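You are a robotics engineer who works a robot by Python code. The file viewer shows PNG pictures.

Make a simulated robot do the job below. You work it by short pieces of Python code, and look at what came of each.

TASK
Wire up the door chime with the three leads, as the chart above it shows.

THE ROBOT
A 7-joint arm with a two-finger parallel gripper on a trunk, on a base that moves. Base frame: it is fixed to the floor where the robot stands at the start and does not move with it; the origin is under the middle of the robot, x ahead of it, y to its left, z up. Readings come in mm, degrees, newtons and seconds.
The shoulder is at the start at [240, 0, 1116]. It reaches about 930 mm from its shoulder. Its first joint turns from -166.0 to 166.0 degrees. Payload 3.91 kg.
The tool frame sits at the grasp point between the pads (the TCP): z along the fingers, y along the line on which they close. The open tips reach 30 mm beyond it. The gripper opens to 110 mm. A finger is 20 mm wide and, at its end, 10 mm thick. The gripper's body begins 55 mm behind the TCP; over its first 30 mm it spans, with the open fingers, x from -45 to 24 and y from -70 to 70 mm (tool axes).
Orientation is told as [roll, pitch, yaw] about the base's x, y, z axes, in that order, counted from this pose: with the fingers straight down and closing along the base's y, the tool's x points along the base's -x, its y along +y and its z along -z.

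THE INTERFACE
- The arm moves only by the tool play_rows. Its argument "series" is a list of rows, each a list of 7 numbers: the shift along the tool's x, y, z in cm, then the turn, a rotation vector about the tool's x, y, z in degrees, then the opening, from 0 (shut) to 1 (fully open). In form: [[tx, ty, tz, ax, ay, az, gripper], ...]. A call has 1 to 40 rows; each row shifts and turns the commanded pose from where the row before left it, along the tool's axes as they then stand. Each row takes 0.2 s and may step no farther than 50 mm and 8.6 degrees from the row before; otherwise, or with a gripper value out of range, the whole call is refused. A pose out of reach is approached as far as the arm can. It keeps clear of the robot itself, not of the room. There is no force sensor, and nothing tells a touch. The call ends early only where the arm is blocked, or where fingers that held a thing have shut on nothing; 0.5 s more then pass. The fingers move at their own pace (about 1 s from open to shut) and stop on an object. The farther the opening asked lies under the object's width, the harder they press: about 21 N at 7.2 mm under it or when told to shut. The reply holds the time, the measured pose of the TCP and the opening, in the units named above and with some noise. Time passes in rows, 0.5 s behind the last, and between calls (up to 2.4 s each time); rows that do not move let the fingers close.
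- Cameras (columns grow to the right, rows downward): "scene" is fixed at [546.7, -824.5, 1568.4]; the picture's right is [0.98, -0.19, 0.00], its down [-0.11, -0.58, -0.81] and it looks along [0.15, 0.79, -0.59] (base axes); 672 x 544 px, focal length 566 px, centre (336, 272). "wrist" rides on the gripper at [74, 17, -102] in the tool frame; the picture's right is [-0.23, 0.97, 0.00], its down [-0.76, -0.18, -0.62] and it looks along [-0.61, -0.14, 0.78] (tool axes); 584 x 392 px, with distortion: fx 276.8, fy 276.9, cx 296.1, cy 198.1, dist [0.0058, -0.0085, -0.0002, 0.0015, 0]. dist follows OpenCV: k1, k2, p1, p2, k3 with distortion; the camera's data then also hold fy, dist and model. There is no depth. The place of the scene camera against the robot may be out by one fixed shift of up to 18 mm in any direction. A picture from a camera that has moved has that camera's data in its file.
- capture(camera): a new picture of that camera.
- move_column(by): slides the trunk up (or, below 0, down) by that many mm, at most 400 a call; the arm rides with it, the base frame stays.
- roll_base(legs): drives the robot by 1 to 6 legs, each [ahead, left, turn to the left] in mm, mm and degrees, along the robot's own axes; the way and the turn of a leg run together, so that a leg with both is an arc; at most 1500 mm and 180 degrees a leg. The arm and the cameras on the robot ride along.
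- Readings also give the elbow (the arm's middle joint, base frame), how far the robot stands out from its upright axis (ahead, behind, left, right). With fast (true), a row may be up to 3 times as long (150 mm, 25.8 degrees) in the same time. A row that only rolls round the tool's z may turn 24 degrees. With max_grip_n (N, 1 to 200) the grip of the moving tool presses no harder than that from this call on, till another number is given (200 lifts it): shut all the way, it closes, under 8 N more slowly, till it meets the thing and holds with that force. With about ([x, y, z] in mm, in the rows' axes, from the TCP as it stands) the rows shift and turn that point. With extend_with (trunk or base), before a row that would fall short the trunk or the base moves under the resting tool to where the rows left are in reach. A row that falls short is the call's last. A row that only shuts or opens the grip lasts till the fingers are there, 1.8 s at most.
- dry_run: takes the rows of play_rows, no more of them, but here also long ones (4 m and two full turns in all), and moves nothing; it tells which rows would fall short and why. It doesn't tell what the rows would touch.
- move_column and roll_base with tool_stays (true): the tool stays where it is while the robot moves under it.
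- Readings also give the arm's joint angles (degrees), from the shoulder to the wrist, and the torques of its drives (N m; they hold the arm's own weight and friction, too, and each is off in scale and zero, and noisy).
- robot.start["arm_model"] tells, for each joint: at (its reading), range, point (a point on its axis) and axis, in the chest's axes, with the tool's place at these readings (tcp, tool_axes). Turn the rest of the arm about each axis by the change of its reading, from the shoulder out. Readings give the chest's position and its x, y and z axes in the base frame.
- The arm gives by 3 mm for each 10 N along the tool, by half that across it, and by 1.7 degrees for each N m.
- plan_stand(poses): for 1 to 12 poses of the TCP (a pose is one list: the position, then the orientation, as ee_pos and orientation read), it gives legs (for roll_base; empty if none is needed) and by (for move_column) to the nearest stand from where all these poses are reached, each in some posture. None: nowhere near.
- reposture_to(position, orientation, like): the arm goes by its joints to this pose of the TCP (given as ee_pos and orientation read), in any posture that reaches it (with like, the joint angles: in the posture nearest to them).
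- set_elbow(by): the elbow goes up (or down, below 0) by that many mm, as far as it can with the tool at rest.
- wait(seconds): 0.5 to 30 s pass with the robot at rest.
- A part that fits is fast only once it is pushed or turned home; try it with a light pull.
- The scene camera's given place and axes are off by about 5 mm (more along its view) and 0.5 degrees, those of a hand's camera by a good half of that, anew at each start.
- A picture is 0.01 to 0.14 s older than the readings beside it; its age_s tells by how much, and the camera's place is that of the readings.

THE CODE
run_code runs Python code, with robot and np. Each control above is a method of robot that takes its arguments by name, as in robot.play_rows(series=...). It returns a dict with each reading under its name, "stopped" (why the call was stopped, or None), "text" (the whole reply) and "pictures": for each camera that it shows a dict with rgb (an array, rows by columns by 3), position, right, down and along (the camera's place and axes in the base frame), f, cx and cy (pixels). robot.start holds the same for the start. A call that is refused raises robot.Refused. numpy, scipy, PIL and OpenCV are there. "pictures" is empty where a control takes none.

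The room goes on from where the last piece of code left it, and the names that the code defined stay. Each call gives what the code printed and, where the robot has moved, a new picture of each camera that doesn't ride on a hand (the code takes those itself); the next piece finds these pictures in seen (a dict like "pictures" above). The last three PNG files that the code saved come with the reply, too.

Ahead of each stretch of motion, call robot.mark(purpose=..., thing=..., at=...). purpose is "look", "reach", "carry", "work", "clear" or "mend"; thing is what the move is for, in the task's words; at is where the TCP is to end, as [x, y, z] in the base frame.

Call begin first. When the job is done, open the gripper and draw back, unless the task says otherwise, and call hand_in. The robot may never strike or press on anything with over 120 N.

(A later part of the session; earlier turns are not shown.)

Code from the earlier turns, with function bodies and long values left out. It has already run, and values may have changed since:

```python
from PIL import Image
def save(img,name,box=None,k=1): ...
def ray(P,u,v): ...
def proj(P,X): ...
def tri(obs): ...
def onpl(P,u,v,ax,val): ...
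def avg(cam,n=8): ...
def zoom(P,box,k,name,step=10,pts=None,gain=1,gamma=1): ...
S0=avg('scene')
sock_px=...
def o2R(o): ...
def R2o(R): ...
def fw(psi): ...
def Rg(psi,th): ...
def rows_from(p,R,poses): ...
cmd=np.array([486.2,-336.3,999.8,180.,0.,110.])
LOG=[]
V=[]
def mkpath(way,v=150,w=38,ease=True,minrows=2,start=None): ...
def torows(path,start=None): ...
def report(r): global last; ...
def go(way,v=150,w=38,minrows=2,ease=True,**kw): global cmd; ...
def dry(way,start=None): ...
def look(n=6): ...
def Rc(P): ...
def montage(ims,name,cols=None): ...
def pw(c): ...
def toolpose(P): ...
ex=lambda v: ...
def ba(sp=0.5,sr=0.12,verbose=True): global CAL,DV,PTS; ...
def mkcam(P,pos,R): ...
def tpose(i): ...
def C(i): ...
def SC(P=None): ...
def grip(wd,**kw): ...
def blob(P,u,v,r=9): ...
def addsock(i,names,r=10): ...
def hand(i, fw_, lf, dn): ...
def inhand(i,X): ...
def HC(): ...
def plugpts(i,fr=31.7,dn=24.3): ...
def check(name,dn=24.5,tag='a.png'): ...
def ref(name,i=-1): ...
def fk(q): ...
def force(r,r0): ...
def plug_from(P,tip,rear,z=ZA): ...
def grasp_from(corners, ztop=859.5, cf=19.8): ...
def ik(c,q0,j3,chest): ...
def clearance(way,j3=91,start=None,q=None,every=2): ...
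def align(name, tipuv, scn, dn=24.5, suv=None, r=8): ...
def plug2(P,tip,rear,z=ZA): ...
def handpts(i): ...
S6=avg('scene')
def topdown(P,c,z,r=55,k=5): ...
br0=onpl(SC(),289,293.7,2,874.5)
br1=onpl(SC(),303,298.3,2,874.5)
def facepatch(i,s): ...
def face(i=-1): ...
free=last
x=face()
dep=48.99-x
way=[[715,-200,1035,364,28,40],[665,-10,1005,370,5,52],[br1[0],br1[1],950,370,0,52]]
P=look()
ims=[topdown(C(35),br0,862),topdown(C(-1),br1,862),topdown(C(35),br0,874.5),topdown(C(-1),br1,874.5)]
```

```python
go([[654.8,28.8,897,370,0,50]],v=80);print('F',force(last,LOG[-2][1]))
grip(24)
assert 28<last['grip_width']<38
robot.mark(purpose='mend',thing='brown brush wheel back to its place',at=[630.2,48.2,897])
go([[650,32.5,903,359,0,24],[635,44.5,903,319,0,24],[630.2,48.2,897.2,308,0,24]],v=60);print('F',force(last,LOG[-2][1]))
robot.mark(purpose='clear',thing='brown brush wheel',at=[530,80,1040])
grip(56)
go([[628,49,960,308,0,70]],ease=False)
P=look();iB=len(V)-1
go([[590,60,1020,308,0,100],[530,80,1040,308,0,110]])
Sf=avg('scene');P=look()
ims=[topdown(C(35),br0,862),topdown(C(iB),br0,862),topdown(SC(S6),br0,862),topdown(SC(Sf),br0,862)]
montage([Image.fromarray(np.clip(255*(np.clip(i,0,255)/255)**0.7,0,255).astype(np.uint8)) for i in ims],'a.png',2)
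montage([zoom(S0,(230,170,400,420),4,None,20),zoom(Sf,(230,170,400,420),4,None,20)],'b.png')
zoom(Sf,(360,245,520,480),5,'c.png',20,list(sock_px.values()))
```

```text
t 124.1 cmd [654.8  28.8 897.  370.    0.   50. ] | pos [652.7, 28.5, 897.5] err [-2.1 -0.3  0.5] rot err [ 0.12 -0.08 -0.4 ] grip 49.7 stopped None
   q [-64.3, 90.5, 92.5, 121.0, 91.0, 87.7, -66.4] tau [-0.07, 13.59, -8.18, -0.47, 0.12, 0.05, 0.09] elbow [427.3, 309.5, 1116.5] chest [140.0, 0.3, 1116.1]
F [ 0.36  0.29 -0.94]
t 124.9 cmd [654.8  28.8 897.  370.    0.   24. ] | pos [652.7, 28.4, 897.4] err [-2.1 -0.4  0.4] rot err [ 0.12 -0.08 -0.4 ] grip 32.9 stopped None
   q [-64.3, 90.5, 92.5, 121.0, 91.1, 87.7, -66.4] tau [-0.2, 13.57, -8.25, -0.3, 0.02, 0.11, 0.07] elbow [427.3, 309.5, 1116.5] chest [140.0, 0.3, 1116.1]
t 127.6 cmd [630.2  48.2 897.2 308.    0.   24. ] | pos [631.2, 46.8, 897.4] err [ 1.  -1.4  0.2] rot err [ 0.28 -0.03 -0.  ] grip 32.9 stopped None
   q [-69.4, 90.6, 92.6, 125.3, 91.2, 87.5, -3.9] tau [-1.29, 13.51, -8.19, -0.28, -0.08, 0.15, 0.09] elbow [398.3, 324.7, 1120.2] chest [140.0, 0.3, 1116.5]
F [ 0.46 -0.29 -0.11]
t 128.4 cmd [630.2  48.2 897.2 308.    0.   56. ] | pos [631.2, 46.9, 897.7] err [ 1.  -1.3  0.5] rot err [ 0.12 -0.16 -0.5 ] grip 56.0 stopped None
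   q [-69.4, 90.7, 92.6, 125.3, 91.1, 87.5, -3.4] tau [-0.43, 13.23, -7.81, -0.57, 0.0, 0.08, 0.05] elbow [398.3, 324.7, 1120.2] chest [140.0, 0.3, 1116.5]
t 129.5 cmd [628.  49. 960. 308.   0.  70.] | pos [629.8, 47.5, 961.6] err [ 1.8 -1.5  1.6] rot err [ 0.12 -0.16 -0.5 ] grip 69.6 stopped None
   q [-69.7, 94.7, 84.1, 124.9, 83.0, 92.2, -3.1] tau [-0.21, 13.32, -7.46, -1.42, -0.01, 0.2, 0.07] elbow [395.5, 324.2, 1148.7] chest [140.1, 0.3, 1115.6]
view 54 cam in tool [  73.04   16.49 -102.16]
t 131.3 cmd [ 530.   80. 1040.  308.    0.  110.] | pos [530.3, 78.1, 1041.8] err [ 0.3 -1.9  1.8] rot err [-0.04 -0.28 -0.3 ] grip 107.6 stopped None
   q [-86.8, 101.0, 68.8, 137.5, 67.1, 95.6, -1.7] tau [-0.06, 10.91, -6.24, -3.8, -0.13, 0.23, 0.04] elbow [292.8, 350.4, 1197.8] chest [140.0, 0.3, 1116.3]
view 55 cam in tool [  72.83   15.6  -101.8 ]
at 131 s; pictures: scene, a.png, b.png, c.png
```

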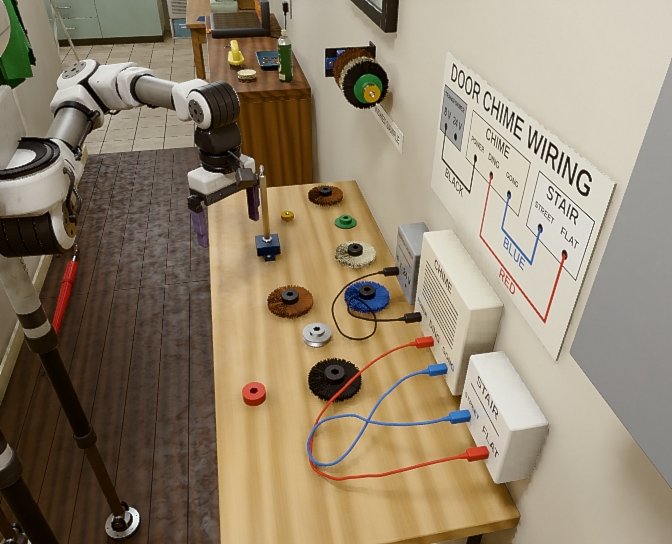

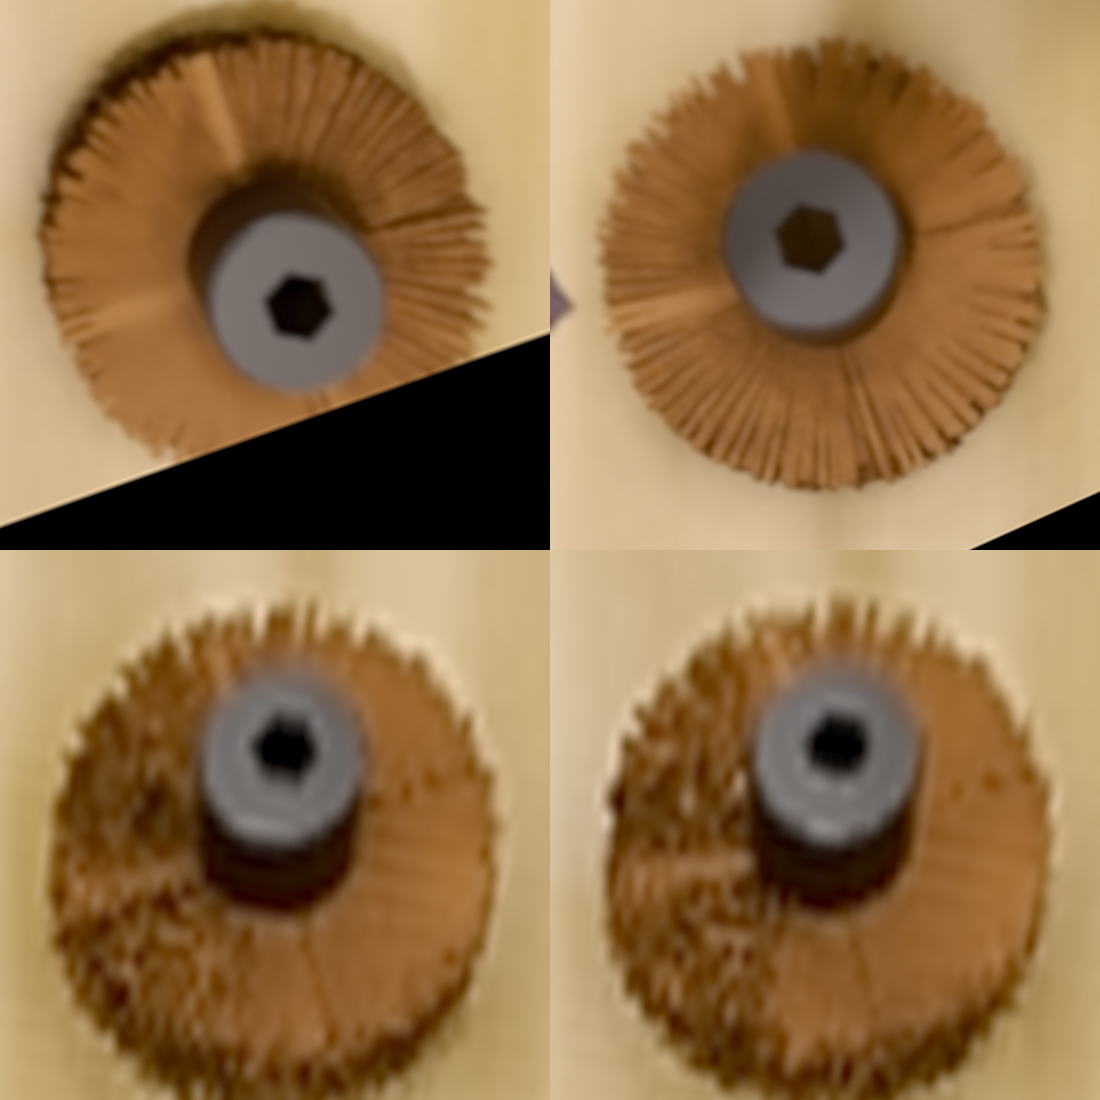

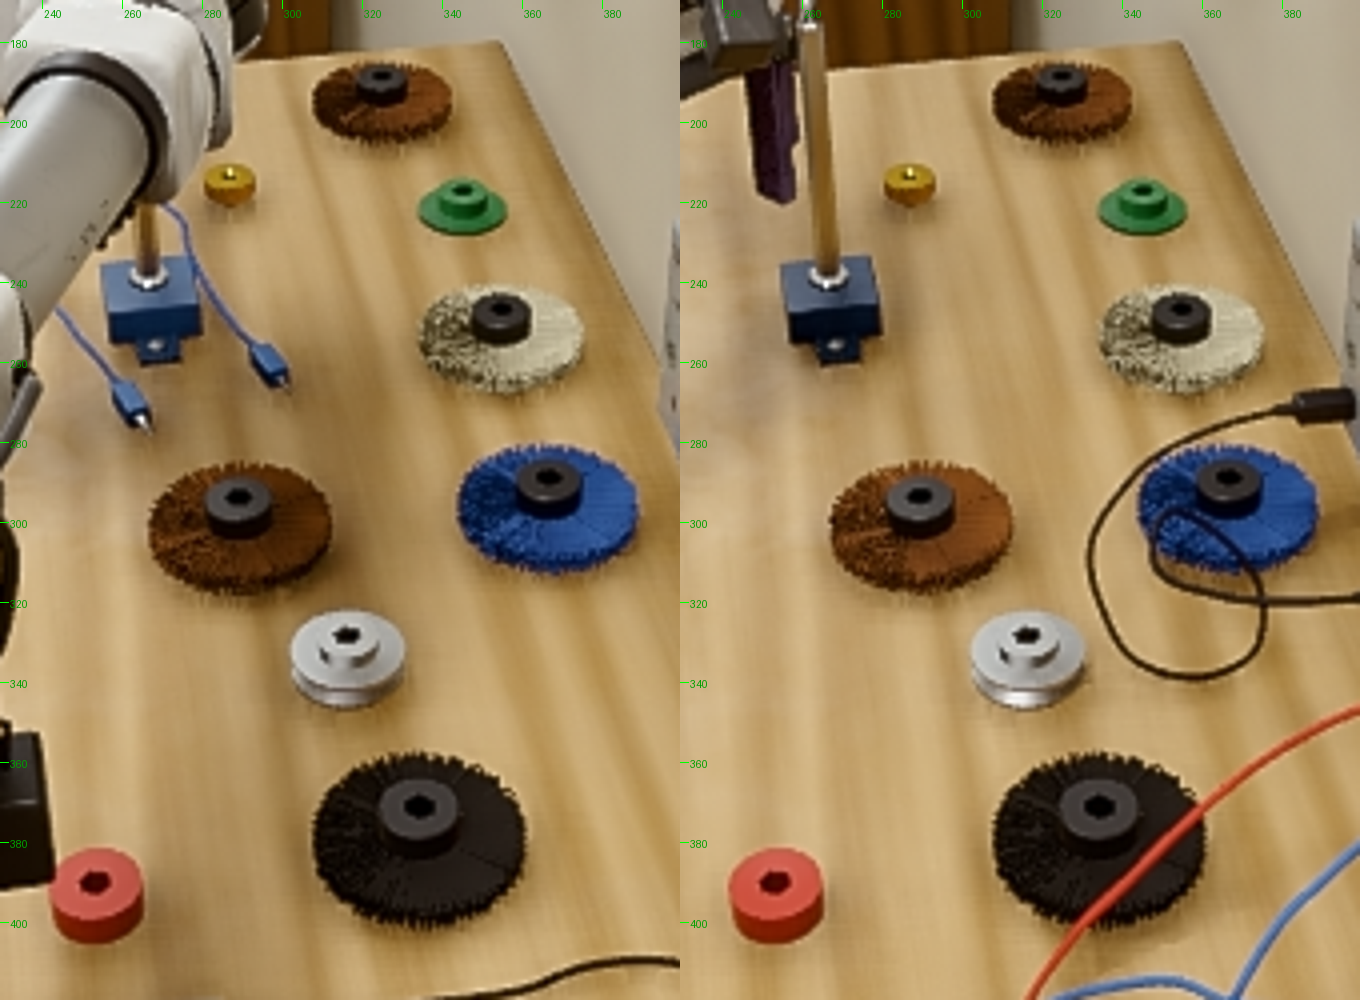

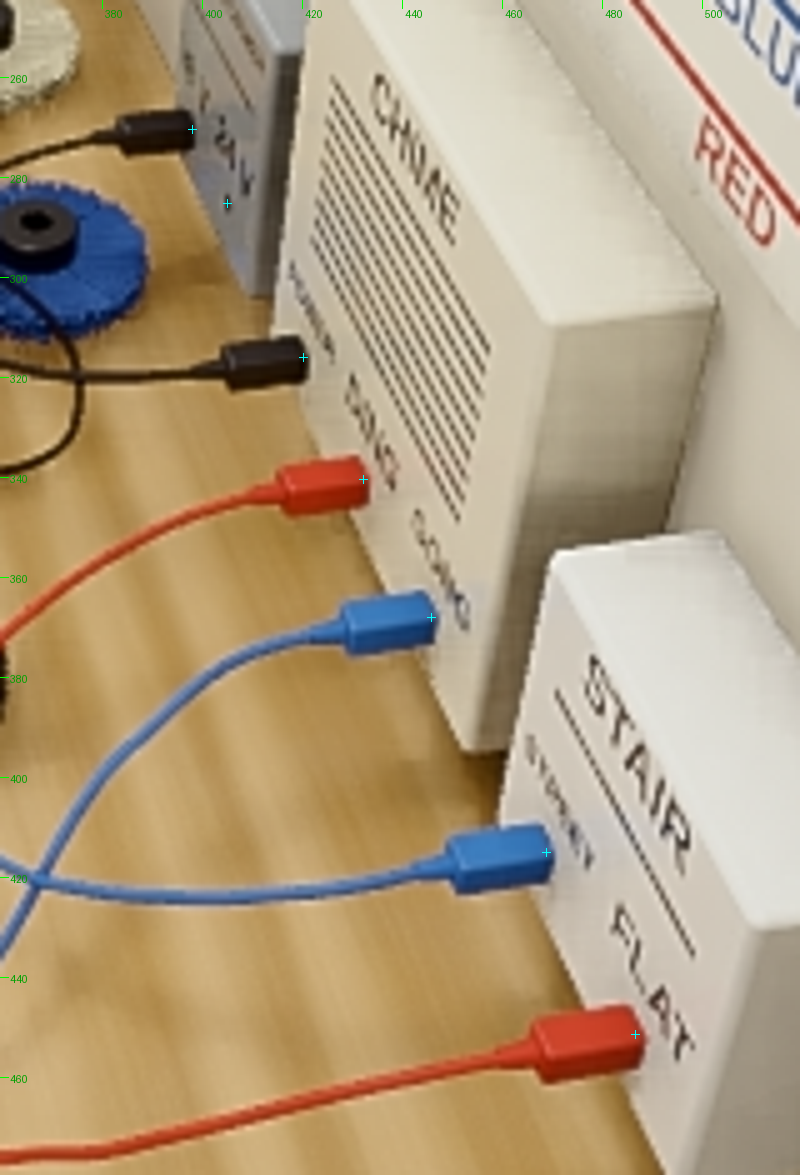

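Request:
hand_in()

```text
Handed in.
```

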